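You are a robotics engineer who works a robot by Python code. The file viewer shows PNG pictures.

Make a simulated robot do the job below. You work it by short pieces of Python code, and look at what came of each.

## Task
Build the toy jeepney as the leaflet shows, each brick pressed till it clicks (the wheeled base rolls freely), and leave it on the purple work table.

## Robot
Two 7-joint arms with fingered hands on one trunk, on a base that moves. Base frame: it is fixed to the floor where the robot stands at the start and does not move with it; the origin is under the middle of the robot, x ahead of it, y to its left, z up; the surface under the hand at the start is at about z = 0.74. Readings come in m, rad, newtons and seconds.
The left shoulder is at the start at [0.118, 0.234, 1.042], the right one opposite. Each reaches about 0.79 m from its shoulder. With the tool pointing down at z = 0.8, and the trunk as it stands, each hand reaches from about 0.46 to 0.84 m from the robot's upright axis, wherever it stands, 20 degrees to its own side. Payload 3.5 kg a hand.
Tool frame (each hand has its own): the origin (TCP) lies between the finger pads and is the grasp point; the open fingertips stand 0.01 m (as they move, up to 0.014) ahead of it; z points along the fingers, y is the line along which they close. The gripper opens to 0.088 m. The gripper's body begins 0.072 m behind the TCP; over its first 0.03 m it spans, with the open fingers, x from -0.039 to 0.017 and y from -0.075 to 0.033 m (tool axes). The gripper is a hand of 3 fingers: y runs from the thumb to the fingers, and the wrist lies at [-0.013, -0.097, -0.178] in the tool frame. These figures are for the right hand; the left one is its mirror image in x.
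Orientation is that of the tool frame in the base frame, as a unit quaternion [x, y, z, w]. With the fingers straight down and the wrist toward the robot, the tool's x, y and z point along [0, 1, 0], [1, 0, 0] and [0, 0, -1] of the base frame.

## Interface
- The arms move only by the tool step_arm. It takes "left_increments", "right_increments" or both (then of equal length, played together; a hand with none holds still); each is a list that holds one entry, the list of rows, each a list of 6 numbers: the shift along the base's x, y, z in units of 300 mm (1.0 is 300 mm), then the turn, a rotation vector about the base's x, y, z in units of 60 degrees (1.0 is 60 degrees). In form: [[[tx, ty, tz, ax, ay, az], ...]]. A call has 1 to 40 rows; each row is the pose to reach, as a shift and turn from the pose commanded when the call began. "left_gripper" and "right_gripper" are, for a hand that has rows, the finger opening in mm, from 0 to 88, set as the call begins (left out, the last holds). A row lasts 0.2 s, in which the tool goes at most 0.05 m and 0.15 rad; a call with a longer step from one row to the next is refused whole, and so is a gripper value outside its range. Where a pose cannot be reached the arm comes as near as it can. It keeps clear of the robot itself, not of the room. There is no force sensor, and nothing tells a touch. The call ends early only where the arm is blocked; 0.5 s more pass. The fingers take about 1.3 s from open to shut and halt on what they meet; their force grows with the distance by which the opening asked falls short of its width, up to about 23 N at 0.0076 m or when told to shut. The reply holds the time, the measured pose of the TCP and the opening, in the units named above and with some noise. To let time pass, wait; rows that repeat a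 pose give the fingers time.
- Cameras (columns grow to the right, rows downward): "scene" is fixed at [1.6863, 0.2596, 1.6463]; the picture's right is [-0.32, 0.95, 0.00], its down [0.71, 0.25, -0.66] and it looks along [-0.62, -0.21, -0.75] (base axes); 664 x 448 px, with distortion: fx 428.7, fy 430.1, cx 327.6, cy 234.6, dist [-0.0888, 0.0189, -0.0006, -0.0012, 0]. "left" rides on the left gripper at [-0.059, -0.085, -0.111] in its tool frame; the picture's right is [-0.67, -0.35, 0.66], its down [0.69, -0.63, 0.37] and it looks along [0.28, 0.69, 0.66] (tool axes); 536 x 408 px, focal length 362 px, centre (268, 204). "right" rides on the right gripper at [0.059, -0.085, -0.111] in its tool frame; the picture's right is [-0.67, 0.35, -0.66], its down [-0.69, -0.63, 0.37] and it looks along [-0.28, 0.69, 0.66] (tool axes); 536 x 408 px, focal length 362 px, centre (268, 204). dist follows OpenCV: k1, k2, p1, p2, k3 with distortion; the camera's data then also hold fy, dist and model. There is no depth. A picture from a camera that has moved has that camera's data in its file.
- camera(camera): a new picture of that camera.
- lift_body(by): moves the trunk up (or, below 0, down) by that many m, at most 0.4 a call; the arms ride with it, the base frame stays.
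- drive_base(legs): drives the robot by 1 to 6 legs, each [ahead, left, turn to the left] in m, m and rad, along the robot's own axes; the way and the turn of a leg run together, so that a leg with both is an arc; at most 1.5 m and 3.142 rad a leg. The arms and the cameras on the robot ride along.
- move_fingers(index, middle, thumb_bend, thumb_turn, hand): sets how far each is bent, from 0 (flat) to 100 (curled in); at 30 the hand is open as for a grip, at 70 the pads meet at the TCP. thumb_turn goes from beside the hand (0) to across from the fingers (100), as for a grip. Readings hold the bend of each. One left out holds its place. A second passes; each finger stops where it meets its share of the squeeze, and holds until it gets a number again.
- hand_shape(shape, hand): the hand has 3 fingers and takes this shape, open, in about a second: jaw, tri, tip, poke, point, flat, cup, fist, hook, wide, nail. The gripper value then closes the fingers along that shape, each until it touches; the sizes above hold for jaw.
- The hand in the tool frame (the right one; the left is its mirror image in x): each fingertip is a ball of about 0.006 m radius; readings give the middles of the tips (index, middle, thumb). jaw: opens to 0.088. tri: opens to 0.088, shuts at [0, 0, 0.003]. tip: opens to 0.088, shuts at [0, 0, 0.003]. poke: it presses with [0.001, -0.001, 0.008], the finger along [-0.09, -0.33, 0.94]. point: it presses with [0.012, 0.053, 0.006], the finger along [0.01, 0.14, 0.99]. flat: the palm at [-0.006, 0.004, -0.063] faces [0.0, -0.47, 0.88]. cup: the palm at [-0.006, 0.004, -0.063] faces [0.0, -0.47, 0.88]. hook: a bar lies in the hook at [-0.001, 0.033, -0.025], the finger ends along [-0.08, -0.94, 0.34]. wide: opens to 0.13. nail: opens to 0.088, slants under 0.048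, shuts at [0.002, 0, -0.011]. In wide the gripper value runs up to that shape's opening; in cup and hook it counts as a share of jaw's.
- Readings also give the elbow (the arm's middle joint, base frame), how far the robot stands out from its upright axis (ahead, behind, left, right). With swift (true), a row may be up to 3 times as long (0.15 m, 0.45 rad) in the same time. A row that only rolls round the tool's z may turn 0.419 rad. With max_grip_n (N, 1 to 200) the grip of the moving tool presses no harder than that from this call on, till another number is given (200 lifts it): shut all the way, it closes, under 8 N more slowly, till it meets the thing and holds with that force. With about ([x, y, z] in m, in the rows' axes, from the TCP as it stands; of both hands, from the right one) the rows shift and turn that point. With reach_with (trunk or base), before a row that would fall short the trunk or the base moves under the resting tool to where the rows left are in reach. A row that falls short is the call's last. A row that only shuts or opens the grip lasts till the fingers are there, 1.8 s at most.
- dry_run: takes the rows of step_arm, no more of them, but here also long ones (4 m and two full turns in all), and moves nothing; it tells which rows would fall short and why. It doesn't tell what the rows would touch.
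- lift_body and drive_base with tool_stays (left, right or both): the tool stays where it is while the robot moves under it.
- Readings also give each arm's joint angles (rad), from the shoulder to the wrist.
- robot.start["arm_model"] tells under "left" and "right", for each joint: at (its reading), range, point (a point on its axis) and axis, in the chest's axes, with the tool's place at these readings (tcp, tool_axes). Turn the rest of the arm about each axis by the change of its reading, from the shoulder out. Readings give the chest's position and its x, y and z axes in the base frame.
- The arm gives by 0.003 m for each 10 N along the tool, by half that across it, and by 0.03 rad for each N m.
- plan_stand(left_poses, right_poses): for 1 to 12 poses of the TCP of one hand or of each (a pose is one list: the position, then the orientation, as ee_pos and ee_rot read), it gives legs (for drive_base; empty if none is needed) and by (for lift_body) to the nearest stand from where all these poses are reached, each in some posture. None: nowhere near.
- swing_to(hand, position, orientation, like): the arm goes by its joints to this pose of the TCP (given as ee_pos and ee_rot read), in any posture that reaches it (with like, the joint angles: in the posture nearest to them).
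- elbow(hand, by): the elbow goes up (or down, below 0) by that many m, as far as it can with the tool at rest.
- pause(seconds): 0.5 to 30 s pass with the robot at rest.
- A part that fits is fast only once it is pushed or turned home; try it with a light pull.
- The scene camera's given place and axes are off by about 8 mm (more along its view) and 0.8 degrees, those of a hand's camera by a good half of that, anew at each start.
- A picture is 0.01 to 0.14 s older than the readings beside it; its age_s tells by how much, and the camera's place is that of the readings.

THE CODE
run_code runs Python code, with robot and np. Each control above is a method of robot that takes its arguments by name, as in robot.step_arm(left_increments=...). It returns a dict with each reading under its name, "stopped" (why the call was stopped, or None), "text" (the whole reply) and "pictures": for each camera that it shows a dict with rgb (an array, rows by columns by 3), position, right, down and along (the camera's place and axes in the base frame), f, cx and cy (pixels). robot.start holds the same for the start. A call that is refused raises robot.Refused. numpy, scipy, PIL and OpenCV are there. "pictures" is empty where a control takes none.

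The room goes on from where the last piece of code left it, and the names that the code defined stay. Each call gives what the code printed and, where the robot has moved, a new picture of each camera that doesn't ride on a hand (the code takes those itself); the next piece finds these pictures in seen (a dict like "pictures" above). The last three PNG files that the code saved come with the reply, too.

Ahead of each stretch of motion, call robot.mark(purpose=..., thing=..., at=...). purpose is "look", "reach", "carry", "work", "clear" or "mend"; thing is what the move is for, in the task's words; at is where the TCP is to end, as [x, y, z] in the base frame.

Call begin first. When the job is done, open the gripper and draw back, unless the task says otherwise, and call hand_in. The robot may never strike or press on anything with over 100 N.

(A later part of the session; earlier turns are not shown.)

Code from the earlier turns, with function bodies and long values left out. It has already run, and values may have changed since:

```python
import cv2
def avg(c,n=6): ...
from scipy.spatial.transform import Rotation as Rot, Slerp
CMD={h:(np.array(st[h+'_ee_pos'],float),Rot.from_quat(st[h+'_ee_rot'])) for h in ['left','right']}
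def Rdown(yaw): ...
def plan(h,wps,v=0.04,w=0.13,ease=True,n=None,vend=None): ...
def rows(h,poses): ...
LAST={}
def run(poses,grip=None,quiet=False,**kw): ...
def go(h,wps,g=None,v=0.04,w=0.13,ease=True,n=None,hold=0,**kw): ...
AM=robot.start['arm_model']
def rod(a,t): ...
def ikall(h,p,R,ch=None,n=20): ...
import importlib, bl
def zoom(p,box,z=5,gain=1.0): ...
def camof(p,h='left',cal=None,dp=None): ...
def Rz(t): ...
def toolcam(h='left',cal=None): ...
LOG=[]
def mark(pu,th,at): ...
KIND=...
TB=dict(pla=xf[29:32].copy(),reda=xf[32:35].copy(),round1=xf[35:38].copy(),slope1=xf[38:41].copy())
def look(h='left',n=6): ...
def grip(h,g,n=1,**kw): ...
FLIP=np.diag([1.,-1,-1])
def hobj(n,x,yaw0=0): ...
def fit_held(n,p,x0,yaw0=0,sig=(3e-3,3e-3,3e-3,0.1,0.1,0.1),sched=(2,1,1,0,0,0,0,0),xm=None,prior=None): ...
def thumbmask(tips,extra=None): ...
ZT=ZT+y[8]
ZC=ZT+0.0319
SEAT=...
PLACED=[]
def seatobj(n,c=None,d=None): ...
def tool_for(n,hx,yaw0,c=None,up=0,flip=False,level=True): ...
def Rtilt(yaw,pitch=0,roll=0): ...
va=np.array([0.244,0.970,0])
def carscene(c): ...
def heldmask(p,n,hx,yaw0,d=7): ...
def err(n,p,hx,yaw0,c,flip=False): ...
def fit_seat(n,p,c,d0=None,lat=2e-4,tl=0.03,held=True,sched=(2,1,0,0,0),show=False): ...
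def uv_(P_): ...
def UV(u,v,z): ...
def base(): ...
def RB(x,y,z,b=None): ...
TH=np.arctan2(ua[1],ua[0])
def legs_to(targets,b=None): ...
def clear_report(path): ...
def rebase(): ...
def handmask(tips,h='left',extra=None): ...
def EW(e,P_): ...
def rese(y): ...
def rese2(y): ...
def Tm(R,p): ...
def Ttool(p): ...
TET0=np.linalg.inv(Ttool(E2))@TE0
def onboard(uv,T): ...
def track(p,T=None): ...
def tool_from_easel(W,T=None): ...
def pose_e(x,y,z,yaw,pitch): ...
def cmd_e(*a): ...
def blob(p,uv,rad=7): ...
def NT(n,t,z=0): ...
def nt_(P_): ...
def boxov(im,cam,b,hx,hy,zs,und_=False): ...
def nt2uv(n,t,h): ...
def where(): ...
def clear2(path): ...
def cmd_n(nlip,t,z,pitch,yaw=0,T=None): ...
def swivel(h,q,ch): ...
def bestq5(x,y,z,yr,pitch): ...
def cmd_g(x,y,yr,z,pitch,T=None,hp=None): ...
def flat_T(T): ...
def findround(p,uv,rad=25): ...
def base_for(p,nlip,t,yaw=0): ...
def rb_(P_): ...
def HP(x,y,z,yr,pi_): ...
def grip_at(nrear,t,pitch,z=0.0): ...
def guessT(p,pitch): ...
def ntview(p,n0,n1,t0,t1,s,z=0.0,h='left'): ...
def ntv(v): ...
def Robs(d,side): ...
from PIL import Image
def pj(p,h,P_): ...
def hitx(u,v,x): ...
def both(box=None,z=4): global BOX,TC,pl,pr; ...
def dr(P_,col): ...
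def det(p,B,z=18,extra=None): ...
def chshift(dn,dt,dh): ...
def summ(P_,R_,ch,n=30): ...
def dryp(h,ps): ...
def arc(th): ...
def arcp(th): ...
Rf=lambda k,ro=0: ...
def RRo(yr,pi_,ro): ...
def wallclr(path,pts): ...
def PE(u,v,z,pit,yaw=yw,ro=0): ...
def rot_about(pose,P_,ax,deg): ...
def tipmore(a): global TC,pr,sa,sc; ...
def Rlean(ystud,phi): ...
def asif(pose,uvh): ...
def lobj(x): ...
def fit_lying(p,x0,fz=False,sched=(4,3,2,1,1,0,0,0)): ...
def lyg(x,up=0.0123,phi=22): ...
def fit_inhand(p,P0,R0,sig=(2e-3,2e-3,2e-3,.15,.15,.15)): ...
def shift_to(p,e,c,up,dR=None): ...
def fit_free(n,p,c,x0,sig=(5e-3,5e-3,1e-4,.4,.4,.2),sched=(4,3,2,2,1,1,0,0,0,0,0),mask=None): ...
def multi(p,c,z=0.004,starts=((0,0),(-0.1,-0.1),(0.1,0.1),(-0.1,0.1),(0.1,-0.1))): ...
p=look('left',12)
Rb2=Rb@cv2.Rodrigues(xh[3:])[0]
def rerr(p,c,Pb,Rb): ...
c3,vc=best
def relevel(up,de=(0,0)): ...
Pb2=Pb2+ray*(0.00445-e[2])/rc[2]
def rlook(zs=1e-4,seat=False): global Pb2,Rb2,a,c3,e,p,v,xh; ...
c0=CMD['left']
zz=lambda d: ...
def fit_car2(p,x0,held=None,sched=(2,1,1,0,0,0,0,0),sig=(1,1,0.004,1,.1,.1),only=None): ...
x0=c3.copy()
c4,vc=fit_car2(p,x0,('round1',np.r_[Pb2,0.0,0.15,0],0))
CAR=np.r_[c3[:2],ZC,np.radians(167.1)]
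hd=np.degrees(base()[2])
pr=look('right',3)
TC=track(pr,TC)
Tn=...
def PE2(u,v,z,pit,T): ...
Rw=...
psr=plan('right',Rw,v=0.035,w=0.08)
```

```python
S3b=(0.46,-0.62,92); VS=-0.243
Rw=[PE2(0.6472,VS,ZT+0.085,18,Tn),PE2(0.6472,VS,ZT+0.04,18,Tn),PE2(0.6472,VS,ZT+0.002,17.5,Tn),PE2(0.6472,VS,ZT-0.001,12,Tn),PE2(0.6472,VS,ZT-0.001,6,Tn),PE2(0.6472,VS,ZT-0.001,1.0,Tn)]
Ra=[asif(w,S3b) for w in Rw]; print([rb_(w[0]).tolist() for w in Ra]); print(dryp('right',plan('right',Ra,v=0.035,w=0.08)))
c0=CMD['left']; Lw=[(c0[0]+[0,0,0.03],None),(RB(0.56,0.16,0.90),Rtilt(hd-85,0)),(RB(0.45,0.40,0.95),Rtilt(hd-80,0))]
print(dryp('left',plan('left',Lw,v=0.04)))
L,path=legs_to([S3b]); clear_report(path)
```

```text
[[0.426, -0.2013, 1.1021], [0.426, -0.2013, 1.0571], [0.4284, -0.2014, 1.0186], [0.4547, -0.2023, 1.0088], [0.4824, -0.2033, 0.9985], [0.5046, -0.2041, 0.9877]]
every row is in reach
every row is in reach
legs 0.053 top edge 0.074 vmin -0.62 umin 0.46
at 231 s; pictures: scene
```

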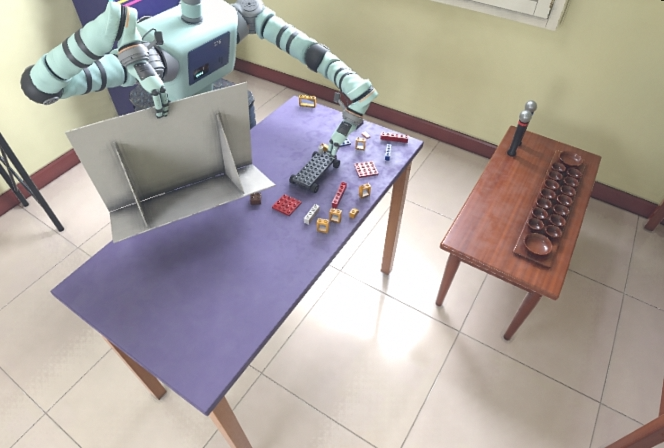

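```python
c0=CMD['left']; mark('work','white round brick',c0[0]-[0,0,0.004]); r=go('left',[(c0[0]-[0,0,0.004],None)],n=1,quiet=True)
c0=CMD['left']; Lw=[(c0[0]+[0,0,0.03],None),(RB(0.56,0.16,0.90),Rtilt(hd-85,0)),(RB(0.45,0.40,0.95),Rtilt(hd-80,0))]
psl=[c0,c0]+plan('left',Lw,v=0.04); psr=plan('right',[Ra[0]],v=0.03,w=0.08); psr=[CMD['right']]*(len(psl)-len(psr))+psr; print(len(psl))
mark('clear','white round brick',psl[-1][0]); r=run({'left':psl,'right':psr},{'left':30})
mark('mend','leaflet stand',Rw[0][0]); L,path=legs_to([S3b]); r=robot.drive_base(legs=L); LAST['r']=r; print(r['stopped'],uv_(np.r_[base()[:2],0]),np.degrees(base()[2]-TH),r['clock']); rebase()
pr=look('right',3); TC=track(pr,TC); TC=track(pr,TC); print({k:uv_(v).tolist() for k,v in pr['EP'].items()})
sc=avg('scene',4); Image.fromarray(zoom(sc,(180,40,440,260),4)).save('a.png')
```

```text
16
left at [ 0.2258 -0.142   0.9515] err mm [-3.  -0.6  1.5] deg [ 0.09  0.08 -0.13] w 0.0271 rows 16 t 237.2
right at [ 0.8038 -0.3325  1.1027] err mm [ 3.6 -1.9  0.6] deg [ 0.18  0.15 -0.04] w 0.0 rows 16 t 237.2
None [ 0.4538 -0.6173  0.    ] 91.58349683482221 239.3
left [ 0.0428 -0.1837  0.949 ] -2.3
right [ 0.6488 -0.1875  1.1014] 81.7
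true [ 0.5833 -0.3401  1.1014] yaw 81.74 off mm [0. 0. 0.] deg [0. 0. 0.]
slip mm [-0.3 -2.1  1.9] deg [-1.5  4.5  4.5] med px 0.02 | yaw,pitch,roll [-13.5  16.3   1.9] z {'bF': 0.8211, 'bN': 0.8342, 'lF': 0.8742, 'lN': 0.8873}
slip mm [-0.3 -2.1  1.9] deg [-1.5  4.5  4.5] med px 0.02 | yaw,pitch,roll [-13.5  16.3   1.9] z {'bF': 0.8211, 'bN': 0.8342, 'lF': 0.8742, 'lN': 0.8873}
{'bF': [0.8516, -0.2479, 0.8211], 'bN': [0.4323, -0.2559, 0.8342], 'lF': [0.8498, -0.0665, 0.8742], 'lN': [0.4305, -0.0746, 0.8873], 'tF': [0.8595, -0.1766, 1.1161], 'tN': [0.4402, -0.1846, 1.1292]}
at 239 s; pictures: scene, a.png
```

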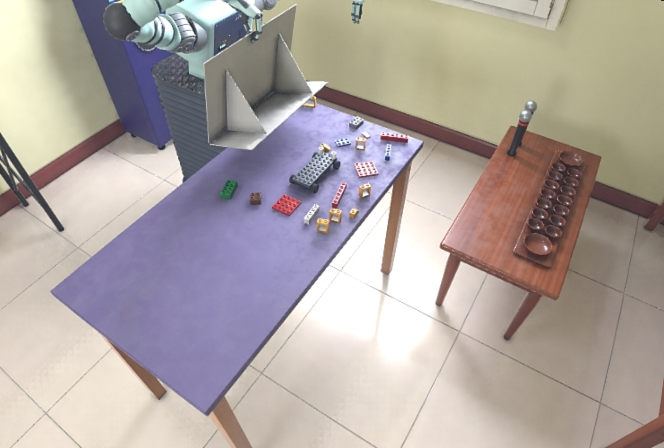

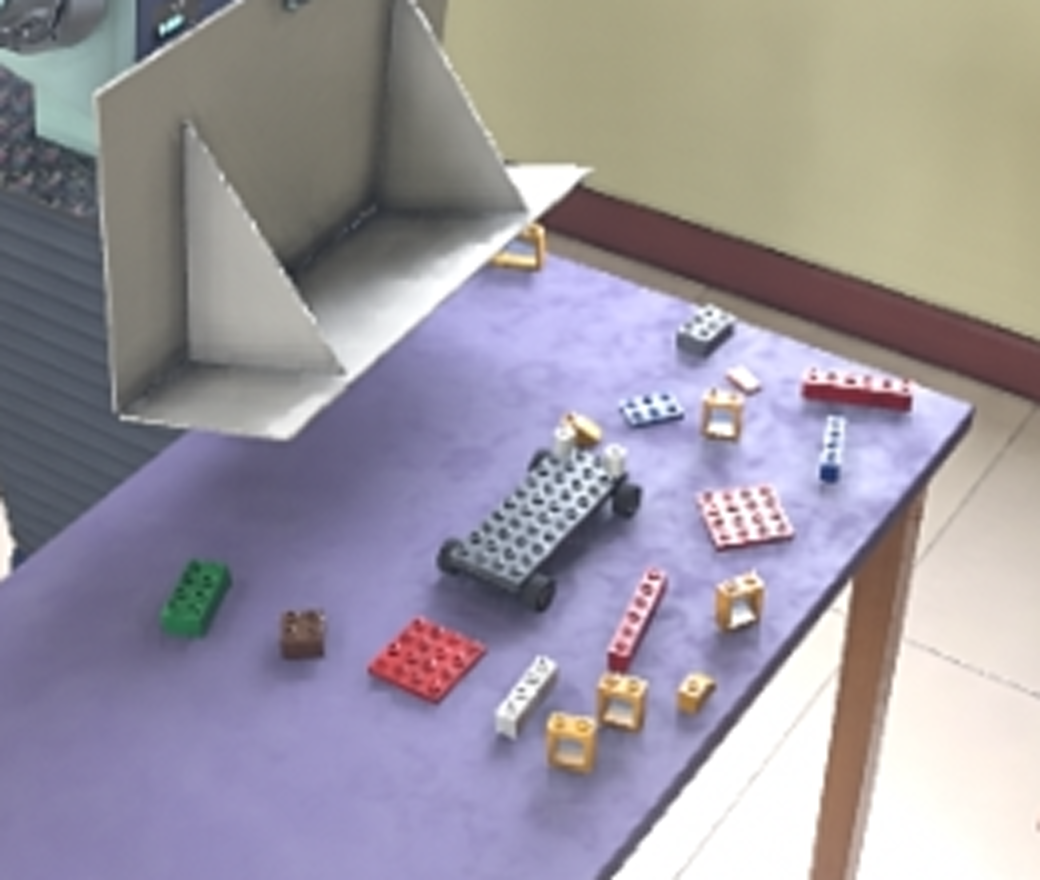

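```python
US=0.651
Rw=[PE2(US,VS,ZT+0.04,18,Tn),PE2(US,VS,ZT+0.002,17.5,Tn),PE2(US,VS,ZT-0.001,12,Tn)]
psr=plan('right',Rw,v=0.018,w=0.06); print(len(psr),dryp('right',psr)); mark('mend','leaflet stand',psr[-1][0]); r=run({'right':psr})
pr=look('right',3); TC=track(pr,TC); TC=track(pr,TC); print({k:uv_(v).tolist() for k,v in pr['EP'].items()})
```

```text
8 every row is in reach
right at [ 0.5927 -0.3141  1.0104] err mm [ 0.8 -1.6  1.6] deg [0.12 0.05 0.15] w 0.0 rows 8 t 241.3
true [ 0.5926 -0.3124  1.0098] yaw 82.16 off mm [0.67 0.12 1.02] deg [ 0.14 -0.02  0.12]
slip mm [-0.2 -2.1  2. ] deg [-3.3  2.5  5.2] med px 0.02 | yaw,pitch,roll [-13.2  12.3  -0.1] z {'bF': 0.7414, 'bN': 0.7407, 'lF': 0.7816, 'lN': 0.7809}
slip mm [-0.2 -2.1  2. ] deg [-3.3  2.5  5.2] med px 0.02 | yaw,pitch,roll [-13.2  12.3  -0.1] z {'bF': 0.7414, 'bN': 0.7407, 'lF': 0.7816, 'lN': 0.7809}
{'bF': [0.8629, -0.2386, 0.7414], 'bN': [0.4434, -0.2452, 0.7407], 'lF': [0.8599, -0.054, 0.7816], 'lN': [0.4404, -0.0605, 0.7809], 'tF': [0.861, -0.1469, 1.0308], 'tN': [0.4414, -0.1534, 1.0301]}
at 241 s; pictures: scene
```

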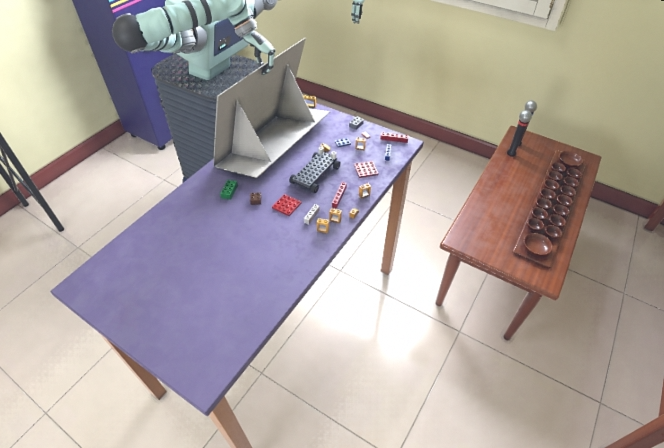

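```python
EP=pr['EP']; ax=(EP['bF']-EP['bN']); ax/=np.linalg.norm(ax); rear=(EP['bF']+EP['bN'])/2; c0=CMD['right']
ps=[rot_about(c0,rear,ax,-a) for a in (1.5,4.5,7.5,10,11.6,12.2)]; ps[-1]=(ps[-1][0]-[0,0,0.0005],ps[-1][1])
mark('mend','leaflet stand',ps[-1][0]); r=run({'right':ps}); pr=look('right',3); TC=track(pr,TC); print({k:uv_(v).tolist() for k,v in pr['EP'].items()})
if abs(pr['EP']['lF'][2]-pr['EP']['bF'][2])<0.003:
    c0=CMD['right']; hd=np.degrees(base()[2]); sl=va*0.42+np.array([0,0,0.9])
    Rw=[(c0[0]+sl*0.055,None),(c0[0]+sl*0.085+[0,0,0.025],None),(RB(0.45,-0.36,1.10),Rtilt(hd-12,0)),(RB(0.36,-0.50,1.085),Rtilt(hd-22,0))]
    ps=[c0,c0]+plan('right',Rw,v=0.035); print(len(ps),dryp('right',ps)); mark('clear','leaflet stand',ps[-1][0]); r=run({'right':ps},{'right':40})
sc=avg('scene',4); Image.fromarray(zoom(sc,(180,40,440,260),4)).save('a.png')
```

```text
right at [ 0.6065 -0.2591  0.9865] err mm [2.  0.2 1.8] deg [-0.06  0.09  0.36] w 0.0 rows 6 t 242.7
true [ 0.6054 -0.2594  0.9847] yaw 82.37 off mm [ 0.98 -0.15  0.04] deg [-0.08  0.09  0.08]
slip mm [-0.2 -2.1  2. ] deg [-3.7  2.4  5.2] med px 0.03 | yaw,pitch,roll [-13.3   0.3  -0.1] z {'bF': 0.7395, 'bN': 0.7389, 'lF': 0.7404, 'lN': 0.7398}
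{'bF': [0.863, -0.2385, 0.7395], 'bN': [0.4435, -0.2445, 0.7389], 'lF': [0.8603, -0.0496, 0.7404], 'lN': [0.4408, -0.0555, 0.7398], 'tF': [0.8605, -0.0885, 1.0035], 'tN': [0.441, -0.0945, 1.0029]}
17 right hand would fall short: row 16, 17 (row 16: joint 2, 7 at its end (1 is at the shoulder); short by 0.019 m and 0.017 rad; another posture of the arm reaches the last pose; with reach_with the robot looks for a place from whic
right at [ 0.8332 -0.4397  1.0937] err mm [-22.5  26.6   8.7] deg [ 0.01 -0.36  2.24] w 0.0398 rows 17 t 248.0
at 248 s; pictures: scene, a.png
```

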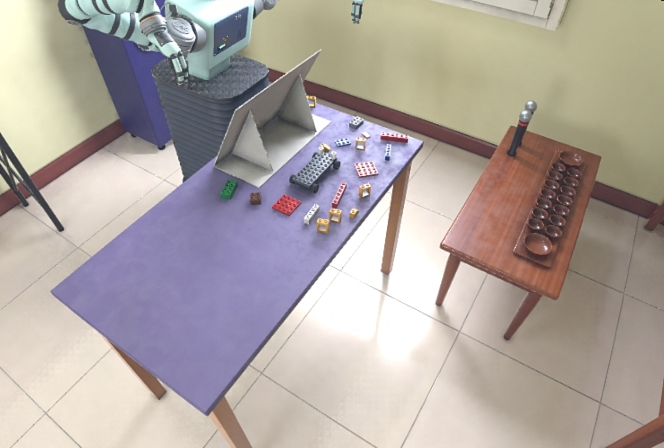

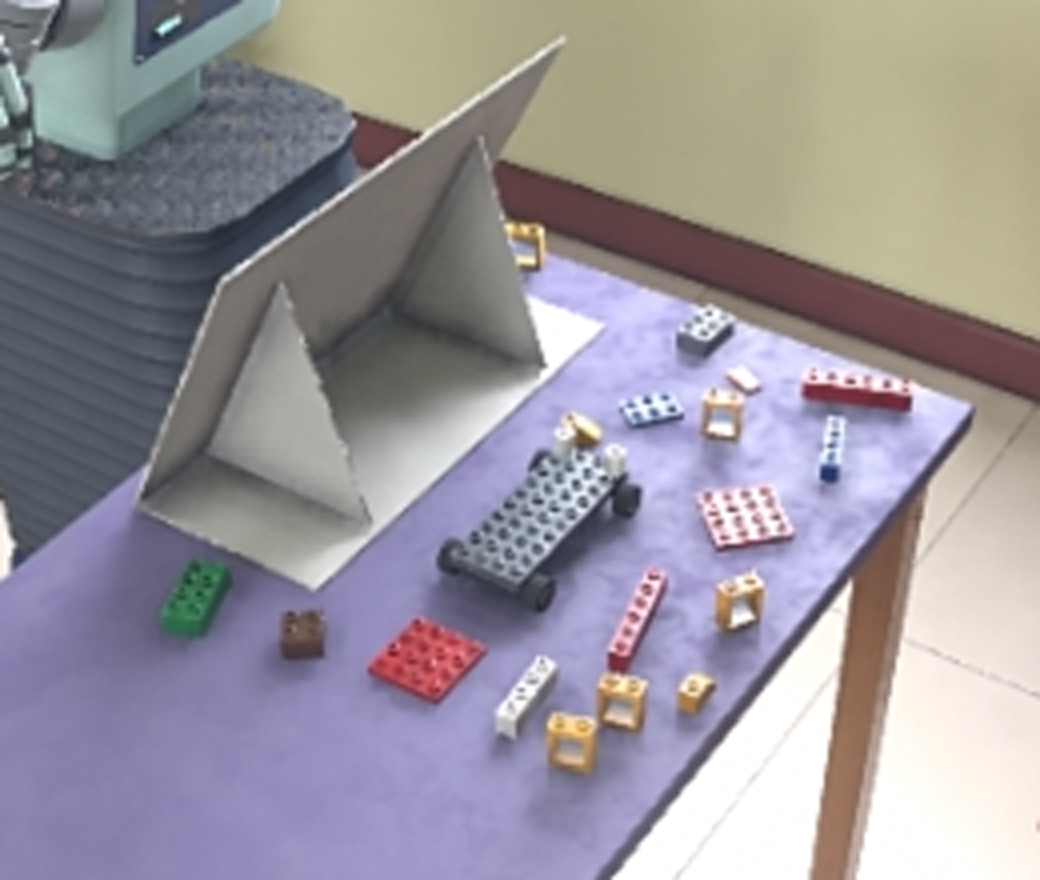

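```python
rebase(); r=LAST['r']; print(r['left_joint angles'],r['right_joint angles'],r['stands out'])
MAIN=(0.084,0.06,-13.4)
L,path=legs_to([(0.13,-0.57,50),(0.03,-0.24,8),MAIN]); clear_report(path)
for h in ('left','right'):
    q=rb_(CMD[h][0]); print(h,[(np.array([u,v])+Rz(a)[:2,:2]@q[:2]).round(2).tolist() for u,v,a in path[::3]])
b=base(); Qb=Rz(-b[2]); CH0=(Qb@(np.array(r['chest position'])-[b[0],b[1],0]),Qb@np.array(r['chest axes']).T); print(CH0)
def chest_at(S): q=UV(S[0],S[1],0); Q=Rz(np.radians(S[2])+TH); return (q+Q@CH0[0],Q@CH0[1])
loL,hiL=AM['left']['range'].T; print(AM['left']['range'].T)
def feas(P_,yaw,S,n=10):
    So=ikall('left',P_,Rdown(yaw),chest_at(S),n)
    So=[q for q in So if q[3]>0.45]
    return max([min(np.min(q-loL),np.min(hiL-q)) for q in So]+[-1])
for k,w in enumerate([(-0.064,0.024),(-0.064,-0.024),(-0.016,0.024),(-0.016,-0.024)]): print(k,w)
print({k:(uv_(np.r_[v[:2],0])[:2].round(3).tolist(),round(np.degrees(v[2]))) for k,v in TB.items()})
```

```text
left [ 0.0439 -0.1831  0.9503] -2.3
right [ 0.9123 -0.2225  1.0943] 57.6
[0.436, 1.653, 0.106, 1.667, 2.836, -1.845, -0.524] [1.342, 2.503, -0.775, 2.04, -1.545, 1.37, -3.012] [0.499, 0.265, 0.593, 0.531]
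legs 0.04 top edge 0.062 vmin -0.63 umin 0.03
left [[0.04, -0.18], [0.05, -0.12], [0.07, -0.05], [0.1, 0.01], [0.13, 0.05], [0.22, 0.13], [0.31, 0.18], [0.42, 0.22], [0.45, 0.25], [0.51, 0.29], [0.57, 0.32]]
right [[0.91, -0.22], [0.89, -0.34], [0.84, -0.45], [0.76, -0.55], [0.71, -0.59], [0.64, -0.63], [0.56, -0.65], [0.47, -0.65], [0.44, -0.62], [0.4, -0.57], [0.37, -0.52]]
(array([ 0.0552, -0.0021,  1.0415]), array([[ 0.9605, -0.0017,  0.2781],
       [ 0.0016,  1.    ,  0.0005],
       [-0.2782,  0.    ,  0.9605]]))
[[-1.1519 -0.4014 -2.5656  0.0349 -2.8623 -2.8623 -3.002 ]
 [ 2.9671  2.5656  2.5656  2.5133  2.8623  2.8623  3.002 ]]
0 (-0.064, 0.024)
1 (-0.064, -0.024)
2 (-0.016, 0.024)
3 (-0.016, -0.024)
{'pla': ([0.607, 0.184], 32), 'reda': ([0.761, 0.178], 0), 'round1': ([1.071, 0.072], 0), 'slope1': ([0.592, 0.015], 101), 'slope2': ([0.798, 0.253], 168), 'w2': ([0.711, 0.238], 132), 'w3': ([0.847, 0.22], 90), 'w4': ([0.898, 0.211], 96), 'plb': ([0.875, 0.065], -13), 'white': ([0.872, 0.154], -9), 'brown': ([0.909, -0.024], 25), 'green': ([0.922, -0.119], 7), 'round2': ([0.397, 0.092], 0), 'grey': ([0.409, 0.033], -17), 'blue': ([0.499, 0.206], 10), 'redb': ([0.413, 0.188], 98), 'bplate': ([0.527, 0.048], 129), 'tile': ([0.446, 0.094], 52), 'w1': ([0.519, 0.112], 98), 'screen': ([0.398, -0.185], 96)}
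at 248 s; pictures: none, as the robot has not moved
```

```python
for k,w in zip(('w1','w2','w3','w4'),[(-0.016,0.024),(-0.064,0.024),(-0.016,-0.024),(-0.064,-0.024)]): SEAT[k]=(w[0],w[1],0.0192,0)
THd=np.degrees(TH)
OPT=dict(slope1=[-155],slope2=[-88],grey=[-3,-183],blue=[24,-156],reda=[-76],redb=[22,-158],bplate=[-127],tile=[-114],screen=[-70],w1=[22,-158],w2=[-124],w3=[14,-166],w4=[20,-160],pla=[-44,-134],plb=[1,-89],green=[-69,21],brown=[-51,39],white=[5,-175])
GH={k:0.015 for k in OPT}; GH.update(bplate=0.009,tile=0.009,pla=0.009,plb=0.009,screen=0.037,w1=0.037,w2=0.037,w3=0.037,w4=0.037)
def test(P_,yu,S):
    mid=(UV(0.62,0.15,0.86),Rdown(THd-89)); W_=[asif(mid,MAIN),asif(((mid[0]+P_)/2+[0,0,0.03],Rdown(THd+(yu-89)/2)),S),asif((P_+[0,0,0.05],Rdown(THd+yu)),S),asif((P_-[0,0,0.003],Rdown(THd+yu)),S)]
    t=robot.dry_run(left_increments=[rows('left',W_)])['text']; return 'ok ' if t.startswith('every') else '-- '
ST=[MAIN,(-0.03,0.06,-13.4),(0.02,0.0,-13.4),(0.153,0.007,-26),(0.12,0.0,-13.4),(0.10,0.12,-30),(0.06,0.02,-30)]
for n in OPT:
    for yu in OPT[n]: print('%-7s pick %5d '%(n,yu),''.join(test(np.r_[TB[n][:2],ZT+GH[n]],yu,S) for S in ST))
    for yu in ([1,-179] if n=='grey' else [-89]): print('%-7s      seat %5d '%(n,yu),''.join(test(seatobj(n)[2]+[0,0,GH[n]],yu,S) for S in ST))
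```

```text
slope1  pick  -155  ok -- ok ok ok ok ok 
slope1       seat   -89  ok ok ok ok ok ok ok 
slope2  pick   -88  ok -- -- ok ok ok ok 
slope2       seat   -89  ok ok ok ok ok ok ok 
grey    pick    -3  -- ok -- -- -- -- -- 
grey    pick  -183  ok ok ok -- ok ok ok 
grey         seat     1  ok ok ok ok ok ok ok 
grey         seat  -179  -- -- -- -- -- -- -- 
blue    pick    24  -- ok ok -- -- -- -- 
blue    pick  -156  ok ok ok ok ok ok ok 
blue         seat   -89  ok ok ok ok ok ok ok 
reda    pick   -76  ok -- ok ok ok ok ok 
reda         seat   -89  ok -- ok ok ok ok ok 
redb    pick    22  -- -- -- -- -- -- -- 
redb    pick  -158  ok ok ok -- ok -- ok 
redb         seat   -89  ok -- ok ok ok ok ok 
bplate  pick  -127  ok ok ok ok ok ok ok 
bplate       seat   -89  ok ok ok ok ok ok ok 
tile    pick  -114  ok ok ok -- ok -- ok 
tile         seat   -89  ok ok ok ok ok ok ok 
screen  pick   -70  ok ok ok -- ok ok ok 
screen       seat   -89  ok ok ok ok ok ok ok 
w1      pick    22  -- ok ok -- -- -- -- 
w1      pick  -158  ok ok ok ok ok ok ok 
w1           seat   -89  ok -- ok ok ok ok ok 
w2      pick  -124  ok -- -- ok ok ok ok 
w2           seat   -89  ok -- -- ok ok ok ok 
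w3      pick    14  ok -- ok ok ok ok ok 
w3      pick  -166  -- -- -- -- -- -- -- 
w3           seat   -89  ok -- ok ok ok ok ok 
w4      pick    20  ok -- -- ok ok ok ok 
w4      pick  -160  -- -- -- -- -- -- -- 
w4           seat   -89  ok -- -- ok ok ok ok 
pla     pick   -44  ok ok ok ok ok ok ok 
pla     pick  -134  ok ok ok ok ok ok ok 
pla          seat   -89  ok -- -- ok ok ok ok 
plb     pick     1  ok -- -- ok ok ok ok 
plb     pick   -89  -- -- -- ok -- ok -- 
plb          seat   -89  ok ok ok ok ok ok ok 
green   pick   -69  -- -- -- ok -- -- -- 
green   pick    21  -- -- -- ok -- -- -- 
green        seat   -89  ok -- ok ok ok ok ok 
brown   pick   -51  -- -- -- ok -- ok -- 
brown   pick    39  -- -- -- ok -- -- -- 
brown        seat   -89  ok -- ok ok ok ok ok 
white   pick     5  ok -- -- ok ok ok ok 
white   pick  -175  -- -- -- -- -- -- -- 
white        seat   -89  ok ok ok ok ok ok ok
at 248 s; pictures: scene
```

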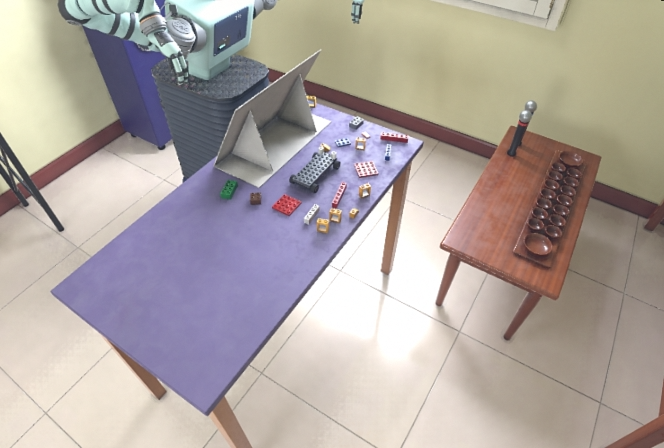

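```python
MAIN=(0.105,0.025,-13.4)
L,path=legs_to([(0.12,-0.59,50),(0.02,-0.24,6)]); clear_report(path)
mark('reach','yellow slope',np.r_[TB['slope1'][:2],ZT+0.015]); r=robot.drive_base(legs=L); LAST['r']=r; print(r['stopped'],uv_(np.r_[base()[:2],0]),np.degrees(base()[2]-TH),r['clock'])
L,path=legs_to([MAIN]); clear_report(path); r=robot.drive_base(legs=L); LAST['r']=r; print(r['stopped'],uv_(np.r_[base()[:2],0]),np.degrees(base()[2]-TH),r['clock'],r['text'][-30:]); rebase()
sc=avg('scene',12); Image.fromarray(zoom(sc,(200,40,460,260),4)).save('a.png')
```

```text
legs 0.128 top edge 0.148 vmin -0.64 umin 0.02
None [ 0.0208 -0.2481  0.    ] 6.556560037408042 252.8
legs 0.054 top edge 0.043 vmin -0.25 umin 0.02
None [0.1016 0.0242 0.    ] -13.095892335579194 254.9 21], [0.2456, -0.129, 0.9608]]
left [0.6294 0.3121 0.9511] -107.2
right [ 0.364  -0.5217  1.0937] -47.4
at 255 s; pictures: scene, a.png
```

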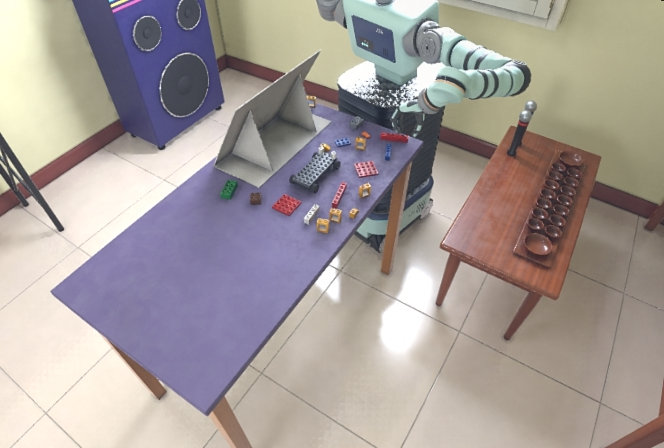

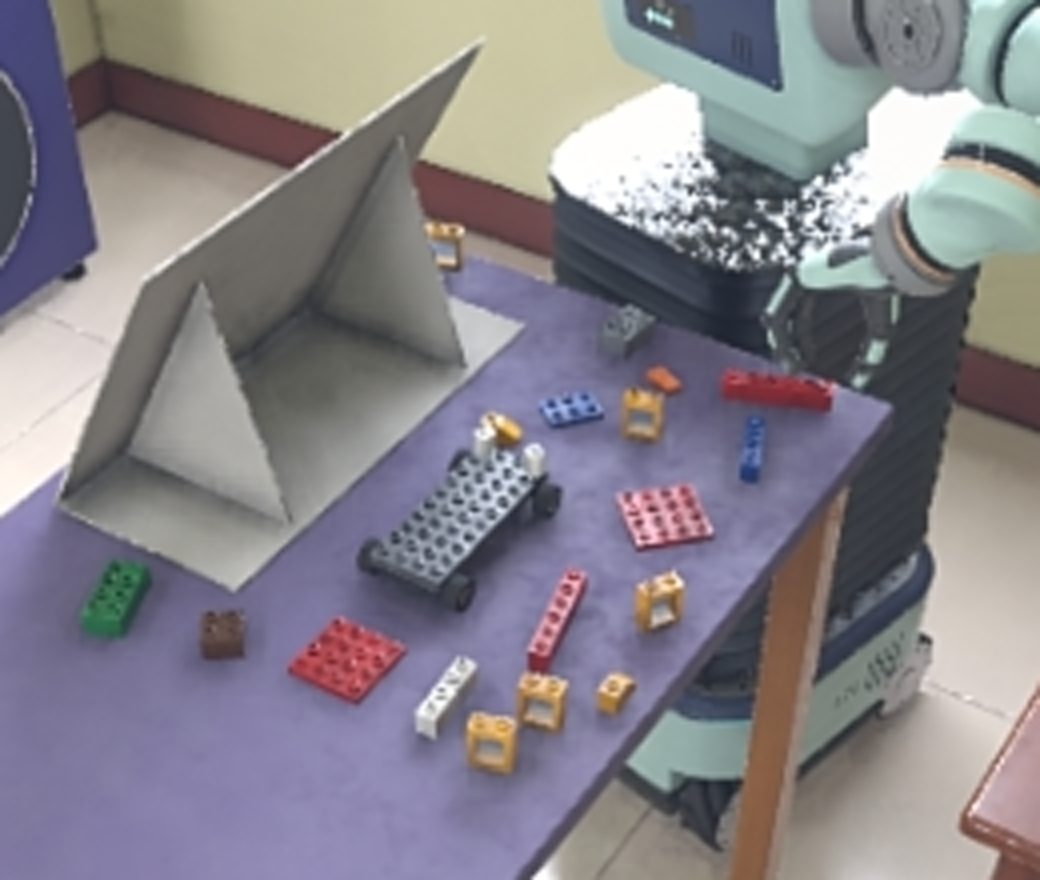

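```python
GR={}  # part: (offset along part x, along part y, height, hand yaw minus part yaw)
def gpose(n,o=None,up=0):
    o=TB[n] if o is None else o; gx,gy,gz,gyaw=GR[n]
    return np.array([o[0],o[1],ZT+gz+up])+Rz(o[2])@np.array([gx,gy,0]),Rdown(np.degrees(o[2])+gyaw)
def yaw0_of(n):
    Rin=Rdown(GR[n][3]).as_matrix().T; M=FLIP.T@Rin; return float(np.round(np.degrees(np.arctan2(M[1,0],M[0,0]))))
def inhand_of(n,p,o,z=ZT):
    Rin=p['R'].as_matrix().T@Rz(o[2]); return np.r_[p['R'].inv().apply(np.array([o[0],o[1],z])-p['pos']),cv2.Rodrigues(Rin@(FLIP@Rz(np.radians(yaw0_of(n)))).T)[0].ravel()]
def fit_pick(n,p,sched=(3,2,1,1,0,0,0),mask=None,z0=None):
    cam=camof(p); m=handmask(p['tips'],'left',p.get('xm')) if mask is None else mask; z0=ZT if z0 is None else z0
    v=bl.View(p['rgb'],lambda x:(cam,[(n,KIND[n],np.array([x[0],x[1],x[3]]),Rz(x[2]))]),m,1.1)
    o,sd=bl.solve([v],[*TB[n],z0],[3e-4,3e-4,0.01,0],None,sched); r1=v.rms
    oz,sdz=bl.solve([v],o,[3e-4,3e-4,0.01,3e-4],None,(0,)*7)
    print(n,'moved mm',((o[:2]-TB[n][:2])*1e3).round(1),'yaw',np.degrees(o[2]).round(1),'rms',round(r1,1),'| free z',round((oz[3]-ZT)*1e3,2),'+-',round(sdz[3]*1e3,2),'rms',round(v.rms,1)); return o,oz,v
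GR['slope1']=(-0.0025,0,0.0148,90); GR['slope2']=GR['slope1']; print(yaw0_of('slope1'))
n='slope1'; g=gpose(n,up=0.055); c0=CMD['left']
Lw=[(g[0]*0.6+c0[0]*0.4+[0,0,0.015],Rot.from_rotvec((g[1]*c0[1].inv()).as_rotvec()*0.6)*c0[1]),g]
ps=plan('left',Lw,v=0.042); print(len(ps),dryp('left',ps)); mark('reach','yellow slope',gpose(n)[0]); r=run({'left':ps},{'left':32},max_grip_n=200)
p=look('left',10); o,oz,v=fit_pick(n,p); bl.tile([p['rgb'],*v.show(oz,5)],'a.png',1600)
```

```text
-180.0
10 every row is in reach
left at [ 0.5782 -0.1278  0.8091] err mm [ 0.6  4.6 -0.3] deg [-0.    0.   -0.12] w 0.0296 rows 10 t 258.1
true [ 0.5786 -0.1295  0.8073] yaw -168.99 off mm [ 1.04  2.89 -2.11] deg [ 0.19 -0.04  0.02]
slope1 moved mm [-0.5  2.6] yaw 101.5 rms 16.6 | free z -2.07 +- 0.38 rms 16.7
at 258 s; pictures: scene, a.png
```

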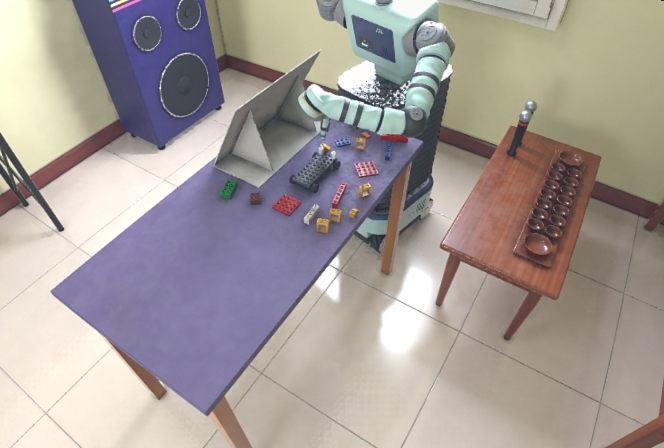

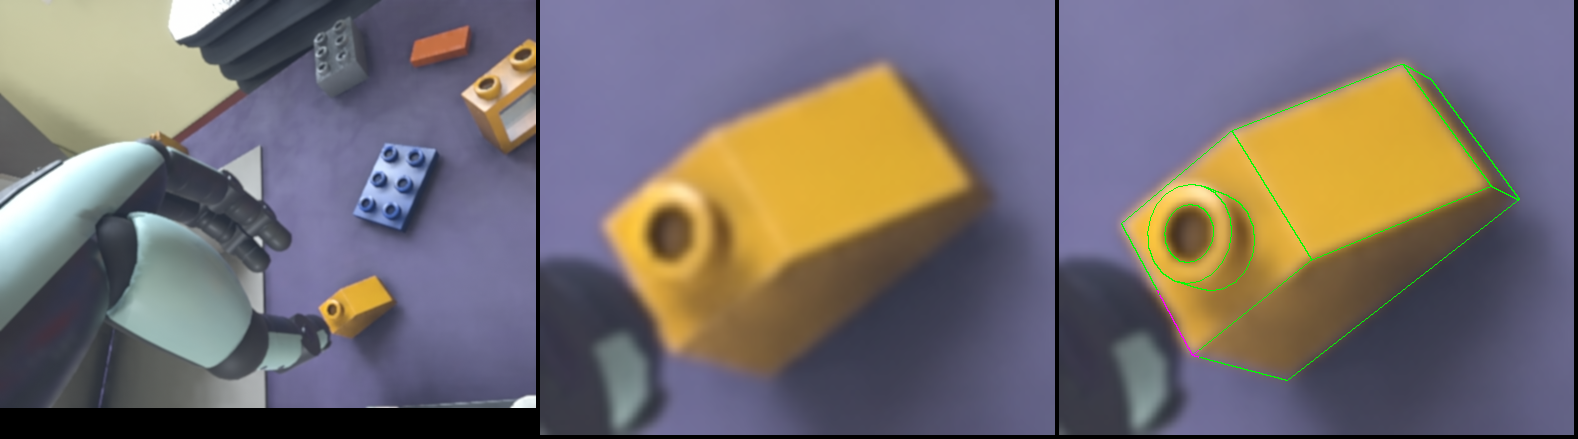

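```python
for k in ('bplate','grey','tile'): fit_pick(k,p)
def cmd_for(n,p,oz,up=0):
    w,Rw_=gpose(n,oz,up); w=w+[0,0,oz[3]-ZT]; dR=Rot.from_rotvec([0,0,(Rw_*p['R'].inv()).as_rotvec()[2]])
    return CMD['left'][0]+w-p['pos'],Rot.from_rotvec((Rw_*(dR*p['R']).inv()).as_rotvec()*0.5)*dR*CMD['left'][1]
g=cmd_for(n,p,oz); TB[n]=oz[:3].copy()
r=go('left',[(g[0]+[0,0,0.025],g[1]),g],v=0.025,quiet=True)
p=look('left',10); o,oz,v=fit_pick(n,p,z0=ZT+p['off'][2]); hx=inhand_of(n,p,oz,oz[3]); print('in hand',(hx[:3]*1e3).round(2),np.degrees(hx[3:]).round(1),(np.array(p['tips'])*1e3).round(1).tolist())
fit_pick('bplate',p,z0=ZT+p['off'][2]); bl.tile([p['rgb'],*v.show(oz,5)],'a.png',1800)
```

```text
bplate moved mm [ 0.3 -0.2] yaw 129.7 rms 31.0 | free z -0.49 +- 0.47 rms 31.2
grey moved mm [1.  0.1] yaw -16.9 rms 14.0 | free z -1.01 +- 0.39 rms 13.9
tile moved mm [0.2 0.4] yaw 52.3 rms 8.0 | free z 0.97 +- 0.63 rms 8.0
true [ 0.5748 -0.1308  0.7539] yaw -168.60 off mm [-0.36  2.64 -0.59] deg [-0.01  0.    0.08]
slope1 moved mm [-0.3 -0. ] yaw 101.9 rms 9.2 | free z -0.91 +- 0.31 rms 9.1
in hand [-2.38 -0.88 15.15] [ 0.  -0.1 -0.4] [[-5.3, 21.8, 4.3], [8.9, 21.6, 4.0], [0.1, -23.5, 2.8]]
bplate moved mm [-1.4 -0.5] yaw 129.4 rms 38.0 | free z 0.02 +- 0.26 rms 38.0
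at 259 s; pictures: scene, a.png
```

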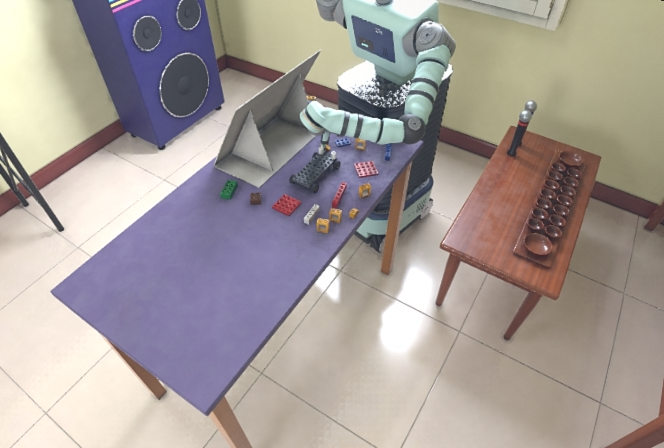

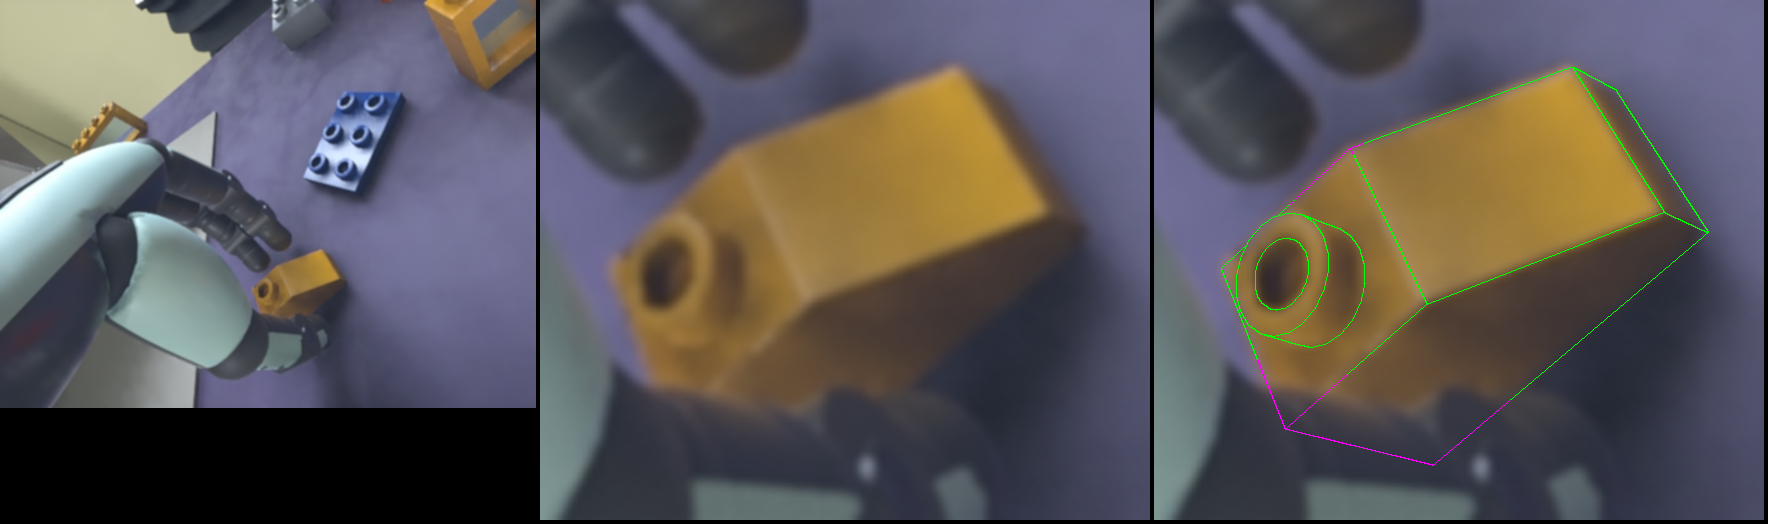

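```python
zin=0.0147; ray=hx[:3]-toolcam('left')[0]; hx[:3]+=ray*(zin-hx[2])/ray[2]; y0=yaw0_of(n)
r=grip('left',0,max_grip_n=18); p=look('left',8); h1,v=fit_held(n,p,hx,y0,sig=(3e-3,3e-3,2e-4,.1,.1,.1),sched=(2,1,1,0,0,0)); ims=[v.show(h1,4)[1]]
def over(n,hx,y0,c,d,flip=False):
    pt,Rt=tool_for(n,hx,y0,c,0,flip); return pt+Rz(c[3])@np.array(d),Rt
off=p['off']*[1,1,0]; c0=CMD['left']; g=over(n,h1,y0,CAR,[-0.006,0,0.009]); g=(g[0]-off,g[1])
mid=Rot.from_rotvec((g[1]*c0[1].inv()).as_rotvec()*0.55)*c0[1]
Lw=[(c0[0]+[0,0,0.03],None),(c0[0]*0.62+g[0]*0.38+[0,0,0.062],mid),(g[0]+[0,0,0.028],g[1]),g]
ps=plan('left',Lw,v=0.03,w=0.14); print(len(ps),dryp('left',ps)); print([round((q[0][2]-zin-ZC)*1e3) for q in ps],[uv_(q[0])[0] for q in ps])
mark('carry','yellow slope',g[0]); r=run({'left':ps})
def meas2(n,hx,y0,c,zin,zs=3e-4,flip=False,first=False,tilt=True):
    p=look('left',12); pr_=np.array(hx,float).copy(); pr_[2]=zin
    h2,v=fit_held(n,p,hx,y0,sig=(3e-3,3e-3,zs,.1,.1,.1),sched=(1,1,0,0,0,0),prior=pr_)
    x0=np.r_[c[:2],ZC+p['off'][2]*0.5,c[3],0,0]
    c2,vc=fit_car2(p,x0,(n,h2,y0),sched=(4,3,2,1,1,0,0,0,0) if first else (2,1,1,0,0,0,0),sig=(1,1,0.002,1,.004 if not tilt else 0.05,.004 if not tilt else 0.05))
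    e,a=err(n,p,h2,y0,c2,flip); p.update(hx=h2,car=c2,e=e,a=a,v=v,vc=vc); return p
p=meas2(n,h1,y0,CAR,zin,first=True); hf,_=fit_held(n,p,p['hx'],y0,sig=(3e-3,3e-3,3e-3,.1,.1,.1),sched=(0,)*7)
bl.tile([p['rgb']]+ims+[p['v'].show(p['hx'],4)[1],p['vc'].show(p['car'],2)[1]],'a.png',1500)
```

```text
w 0.0104 tips [[-5.3, 10.1, 3.3], [8.4, 11.1, 3.2], [0.3, -11.6, 2.3]] t 260.7
true [ 0.5752 -0.131   0.7536] yaw -168.60 off mm [-0.    2.45 -0.83] deg [-0.01 -0.03  0.08]
held slope1 [-3.2   1.47 14.61] deg [ 0.6 -1.5  1.8] sd [0.21 0.22 0.19] [0.6 0.8 0.5] rms 11.7
12 every row is in reach
[-17, 6, 21, 33, 42, 46, 45, 44, 42, 38, 19, 9] [np.float64(0.5905), np.float64(0.591), np.float64(0.5953), np.float64(0.6028), np.float64(0.6122), np.float64(0.6223), np.float64(0.6349), np.float64(0.6537), np.float64(0.6716), np.float64(0.6809), np.float64(0.6811), np.float64(0.6811)]
left at [ 0.6701 -0.127   0.7951] err mm [ 0.9  4.  -0.1] deg [ 0.04 -0.35 -0.29] w 0.0101 rows 12 t 263.6
true [ 0.6709 -0.1272  0.7938] yaw -101.15 off mm [ 1.72  3.8  -1.36] deg [ 0.21 -0.04 -0.08]
held slope1 [-3.35  1.43 14.53] deg [ 0.6 -1.5  2.6] sd [0.11 0.18 0.21] [0.4 0.5 0.3] rms 14.4
car [ 710.29 -114.56  770.42] [166.96   0.06  -0.07] rms 23.3
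off seat (car axes) mm [-9.56 -1.15  8.74] deg [-0.3 -0.  -0.7]
held slope1 [-3.5   1.01 13.96] deg [ 0.7 -1.1  2.2] sd [0.12 0.25 0.27] [0.4 0.5 0.3] rms 14.5
at 264 s; pictures: scene, a.png
```

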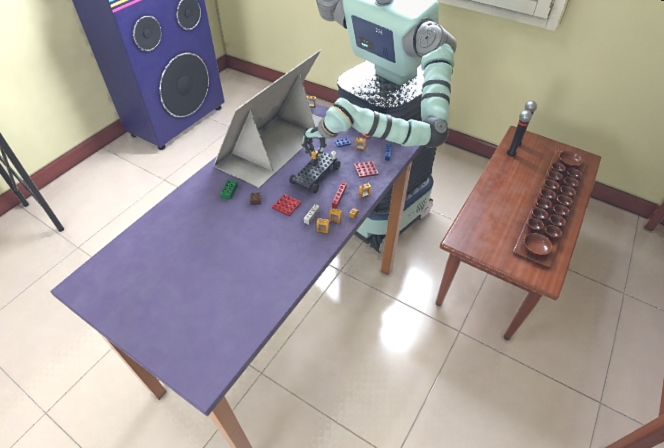

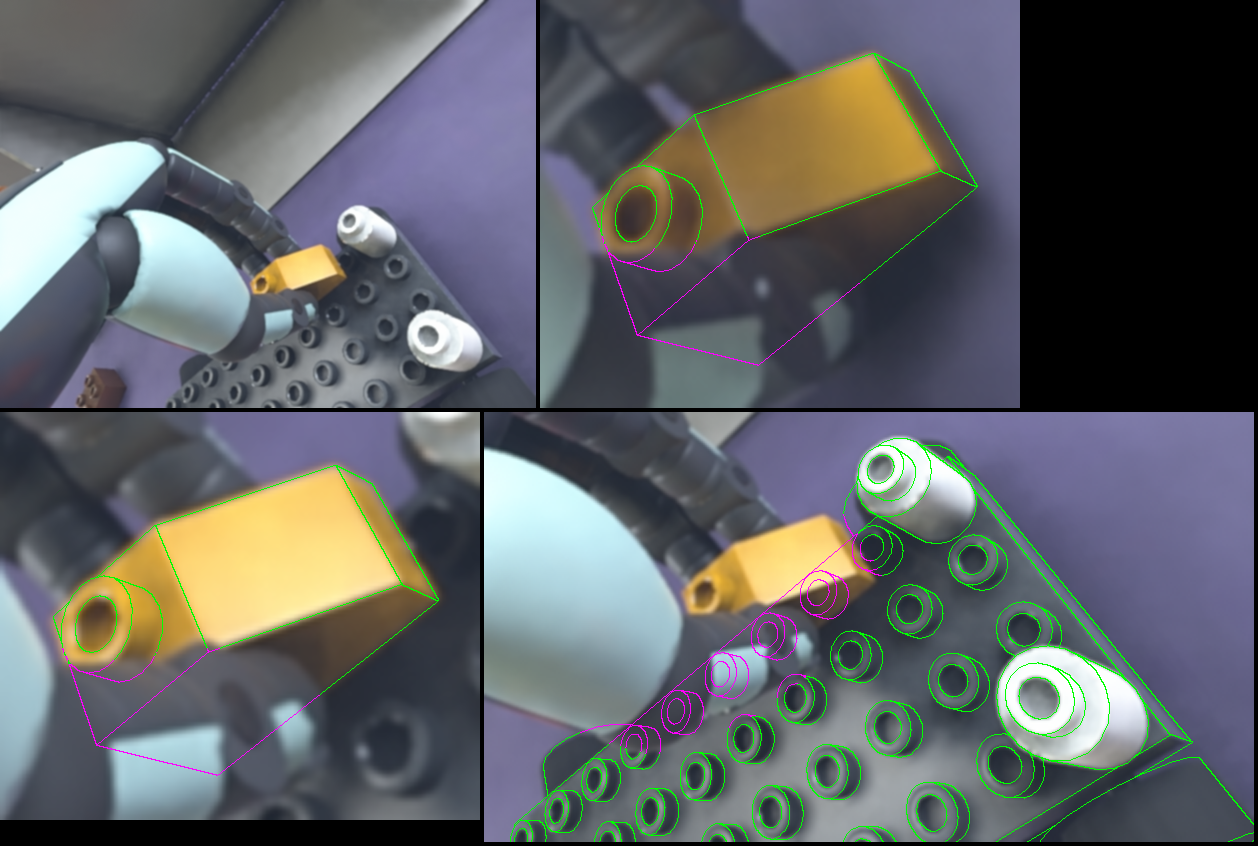

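```python
def corr(p,d,rk=1.0,tk=0.7):
    """command that brings the held part to offset d (car axes) from its seat"""
    c=p['car']; Rc=Rz(c[3]); a=p['a']; dR=Rot.from_rotvec(-Rc@(a*np.array([tk,tk,rk]))); arm=p['R'].apply(p['hx'][:3])
    return CMD['left'][0]+Rc@(np.array(d)-p['e'])-(dR.apply(arm)-arm),dR*CMD['left'][1]
CAR=np.r_[p['car'][:2],ZC,p['car'][3]]
g=corr(p,[-0.0002,0,0.006]); mark('carry','yellow slope',g[0]); r=go('left',[g],n=2,quiet=True)
p=meas2(n,p['hx'],y0,p['car'],0.0145); bl.tile([p['rgb'],p['v'].show(p['hx'],4)[1]],'a.png',1500)
```

```text
true [ 0.6629 -0.1273  0.7924] yaw -100.16 off mm [ 3.12  2.65 -0.09] deg [0.04 0.21 0.2 ]
held slope1 [-2.76  1.84 14.62] deg [-0.2  0.6  0.5] sd [0.16 0.27 0.23] [0.5 0.5 0.4] rms 30.6
car [ 710.72 -116.16  771.41] [167.     0.03  -0.23] rms 22.7
off seat (car axes) mm [-1.57 -0.25  6.11] deg [1.  2.1 2.4]
at 264 s; pictures: scene, a.png
```

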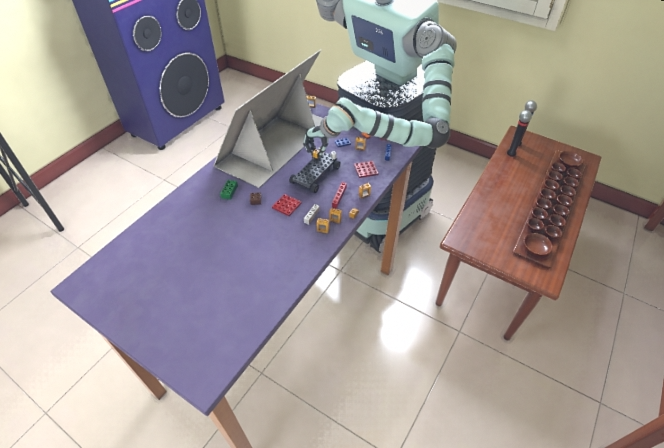

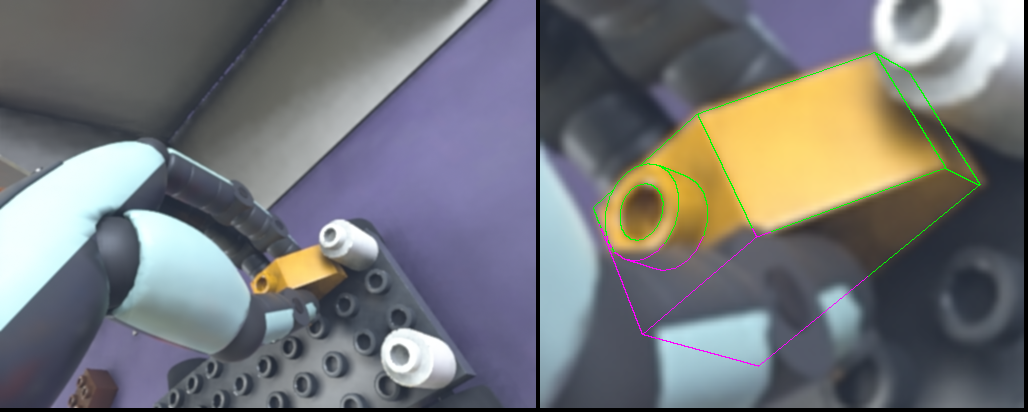

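```python
def held_world(n,p,hx,y0):
    _,k,ph,Rh=hobj(n,hx,y0); return (n,k,p['pos']+p['R'].apply(ph),p['R'].as_matrix()@Rh)
def occl(n,p,hx,y0,c,d=7):
    """False where a placed part stands in front of the held one"""
    cam=camof(p); H_=held_world(n,p,hx,y0); m=np.ones((408,536),bool); sil=cv2.dilate((bl.render(cam,[H_],(0,0,536,408),{},1)>0).astype(np.uint8),np.ones((9,9),np.uint8))>0
    for k in PLACED:
        o=seatobj(k,c)
        if bl.order([o,H_],cam[0])[-1]==0:
            s=cv2.dilate((bl.render(cam,[o],(0,0,536,408),{},1)>0).astype(np.uint8),np.ones((d,d),np.uint8))>0; m&=~(s&sil)
    return m
def fit_held2(n,p,x0,y0,c=None,sig=(3e-3,3e-3,3e-4,.1,.1,.1),sched=(1,1,0,0,0,0),prior=None,quiet=False):
    m=thumbmask(p['tips'],p.get('xm'))
    if c is not None: m=m&occl(n,p,x0,y0,c)
    v=bl.View(p['rgb'],lambda x:(toolcam('left'),[hobj(n,x,y0)]),m,1.1)
    x,sd=bl.solve([v],x0,[2e-4]*3+[0.012]*3,(np.array(x0 if prior is None else prior,float),np.array(sig)),sched)
    if not quiet: print('held',n,(x[:3]*1e3).round(2),'deg',np.degrees(x[3:]).round(1),'sd',(sd[:3]*1e3).round(2),np.degrees(sd[3:]).round(1),'rms',round(v.rms,1))
    return x,v
def meas2(n,hx,y0,c,zin,zs=3e-4,flip=False,first=False,p=None,rs=0.02,ts=0.05):
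    p=look('left',12) if p is None else p; pr_=np.array(hx,float).copy(); pr_[2]=zin
    x0=np.r_[c[:2],ZC+p['off'][2]*0.5,c[3],0,0]
    c2,vc=fit_car2(p,x0,(n,hx,y0),sched=(4,3,2,1,1,0,0,0,0) if first else (2,1,1,0,0,0,0),sig=(1,1,0.002,1,ts,ts))
    h2,v=fit_held2(n,p,hx,y0,c2,sig=(1e-3,1e-3,zs,rs,rs,rs),prior=pr_)
    print('with old grip:',end=' '); err(n,p,hx,y0,c2,flip); e,a=err(n,p,h2,y0,c2,flip); p.update(hx=h2,car=c2,e=e,a=a,v=v,vc=vc); return p
hprev=LOG[-2]['hx']; p=meas2(n,hprev,y0,p['car'],0.0145,p=p); bl.tile([p['rgb'],p['v'].show(p['hx'],4)[1]],'a.png',1500)
```

```text
car [ 710.78 -116.18  771.37] [167.04   0.04  -0.17] rms 22.7
held slope1 [-3.61  1.55 14.57] deg [ 0.5 -1.8  1.9] sd [0.2  0.24 0.21] [0.5 0.6 0.4] rms 24.0
with old grip: off seat (car axes) mm [-0.89 -0.67  6.26] deg [ 0.2 -0.1  0.2]
off seat (car axes) mm [-0.63 -0.54  6.22] deg [ 0.3 -0.3  0.9]
at 264 s; pictures: a.png
```

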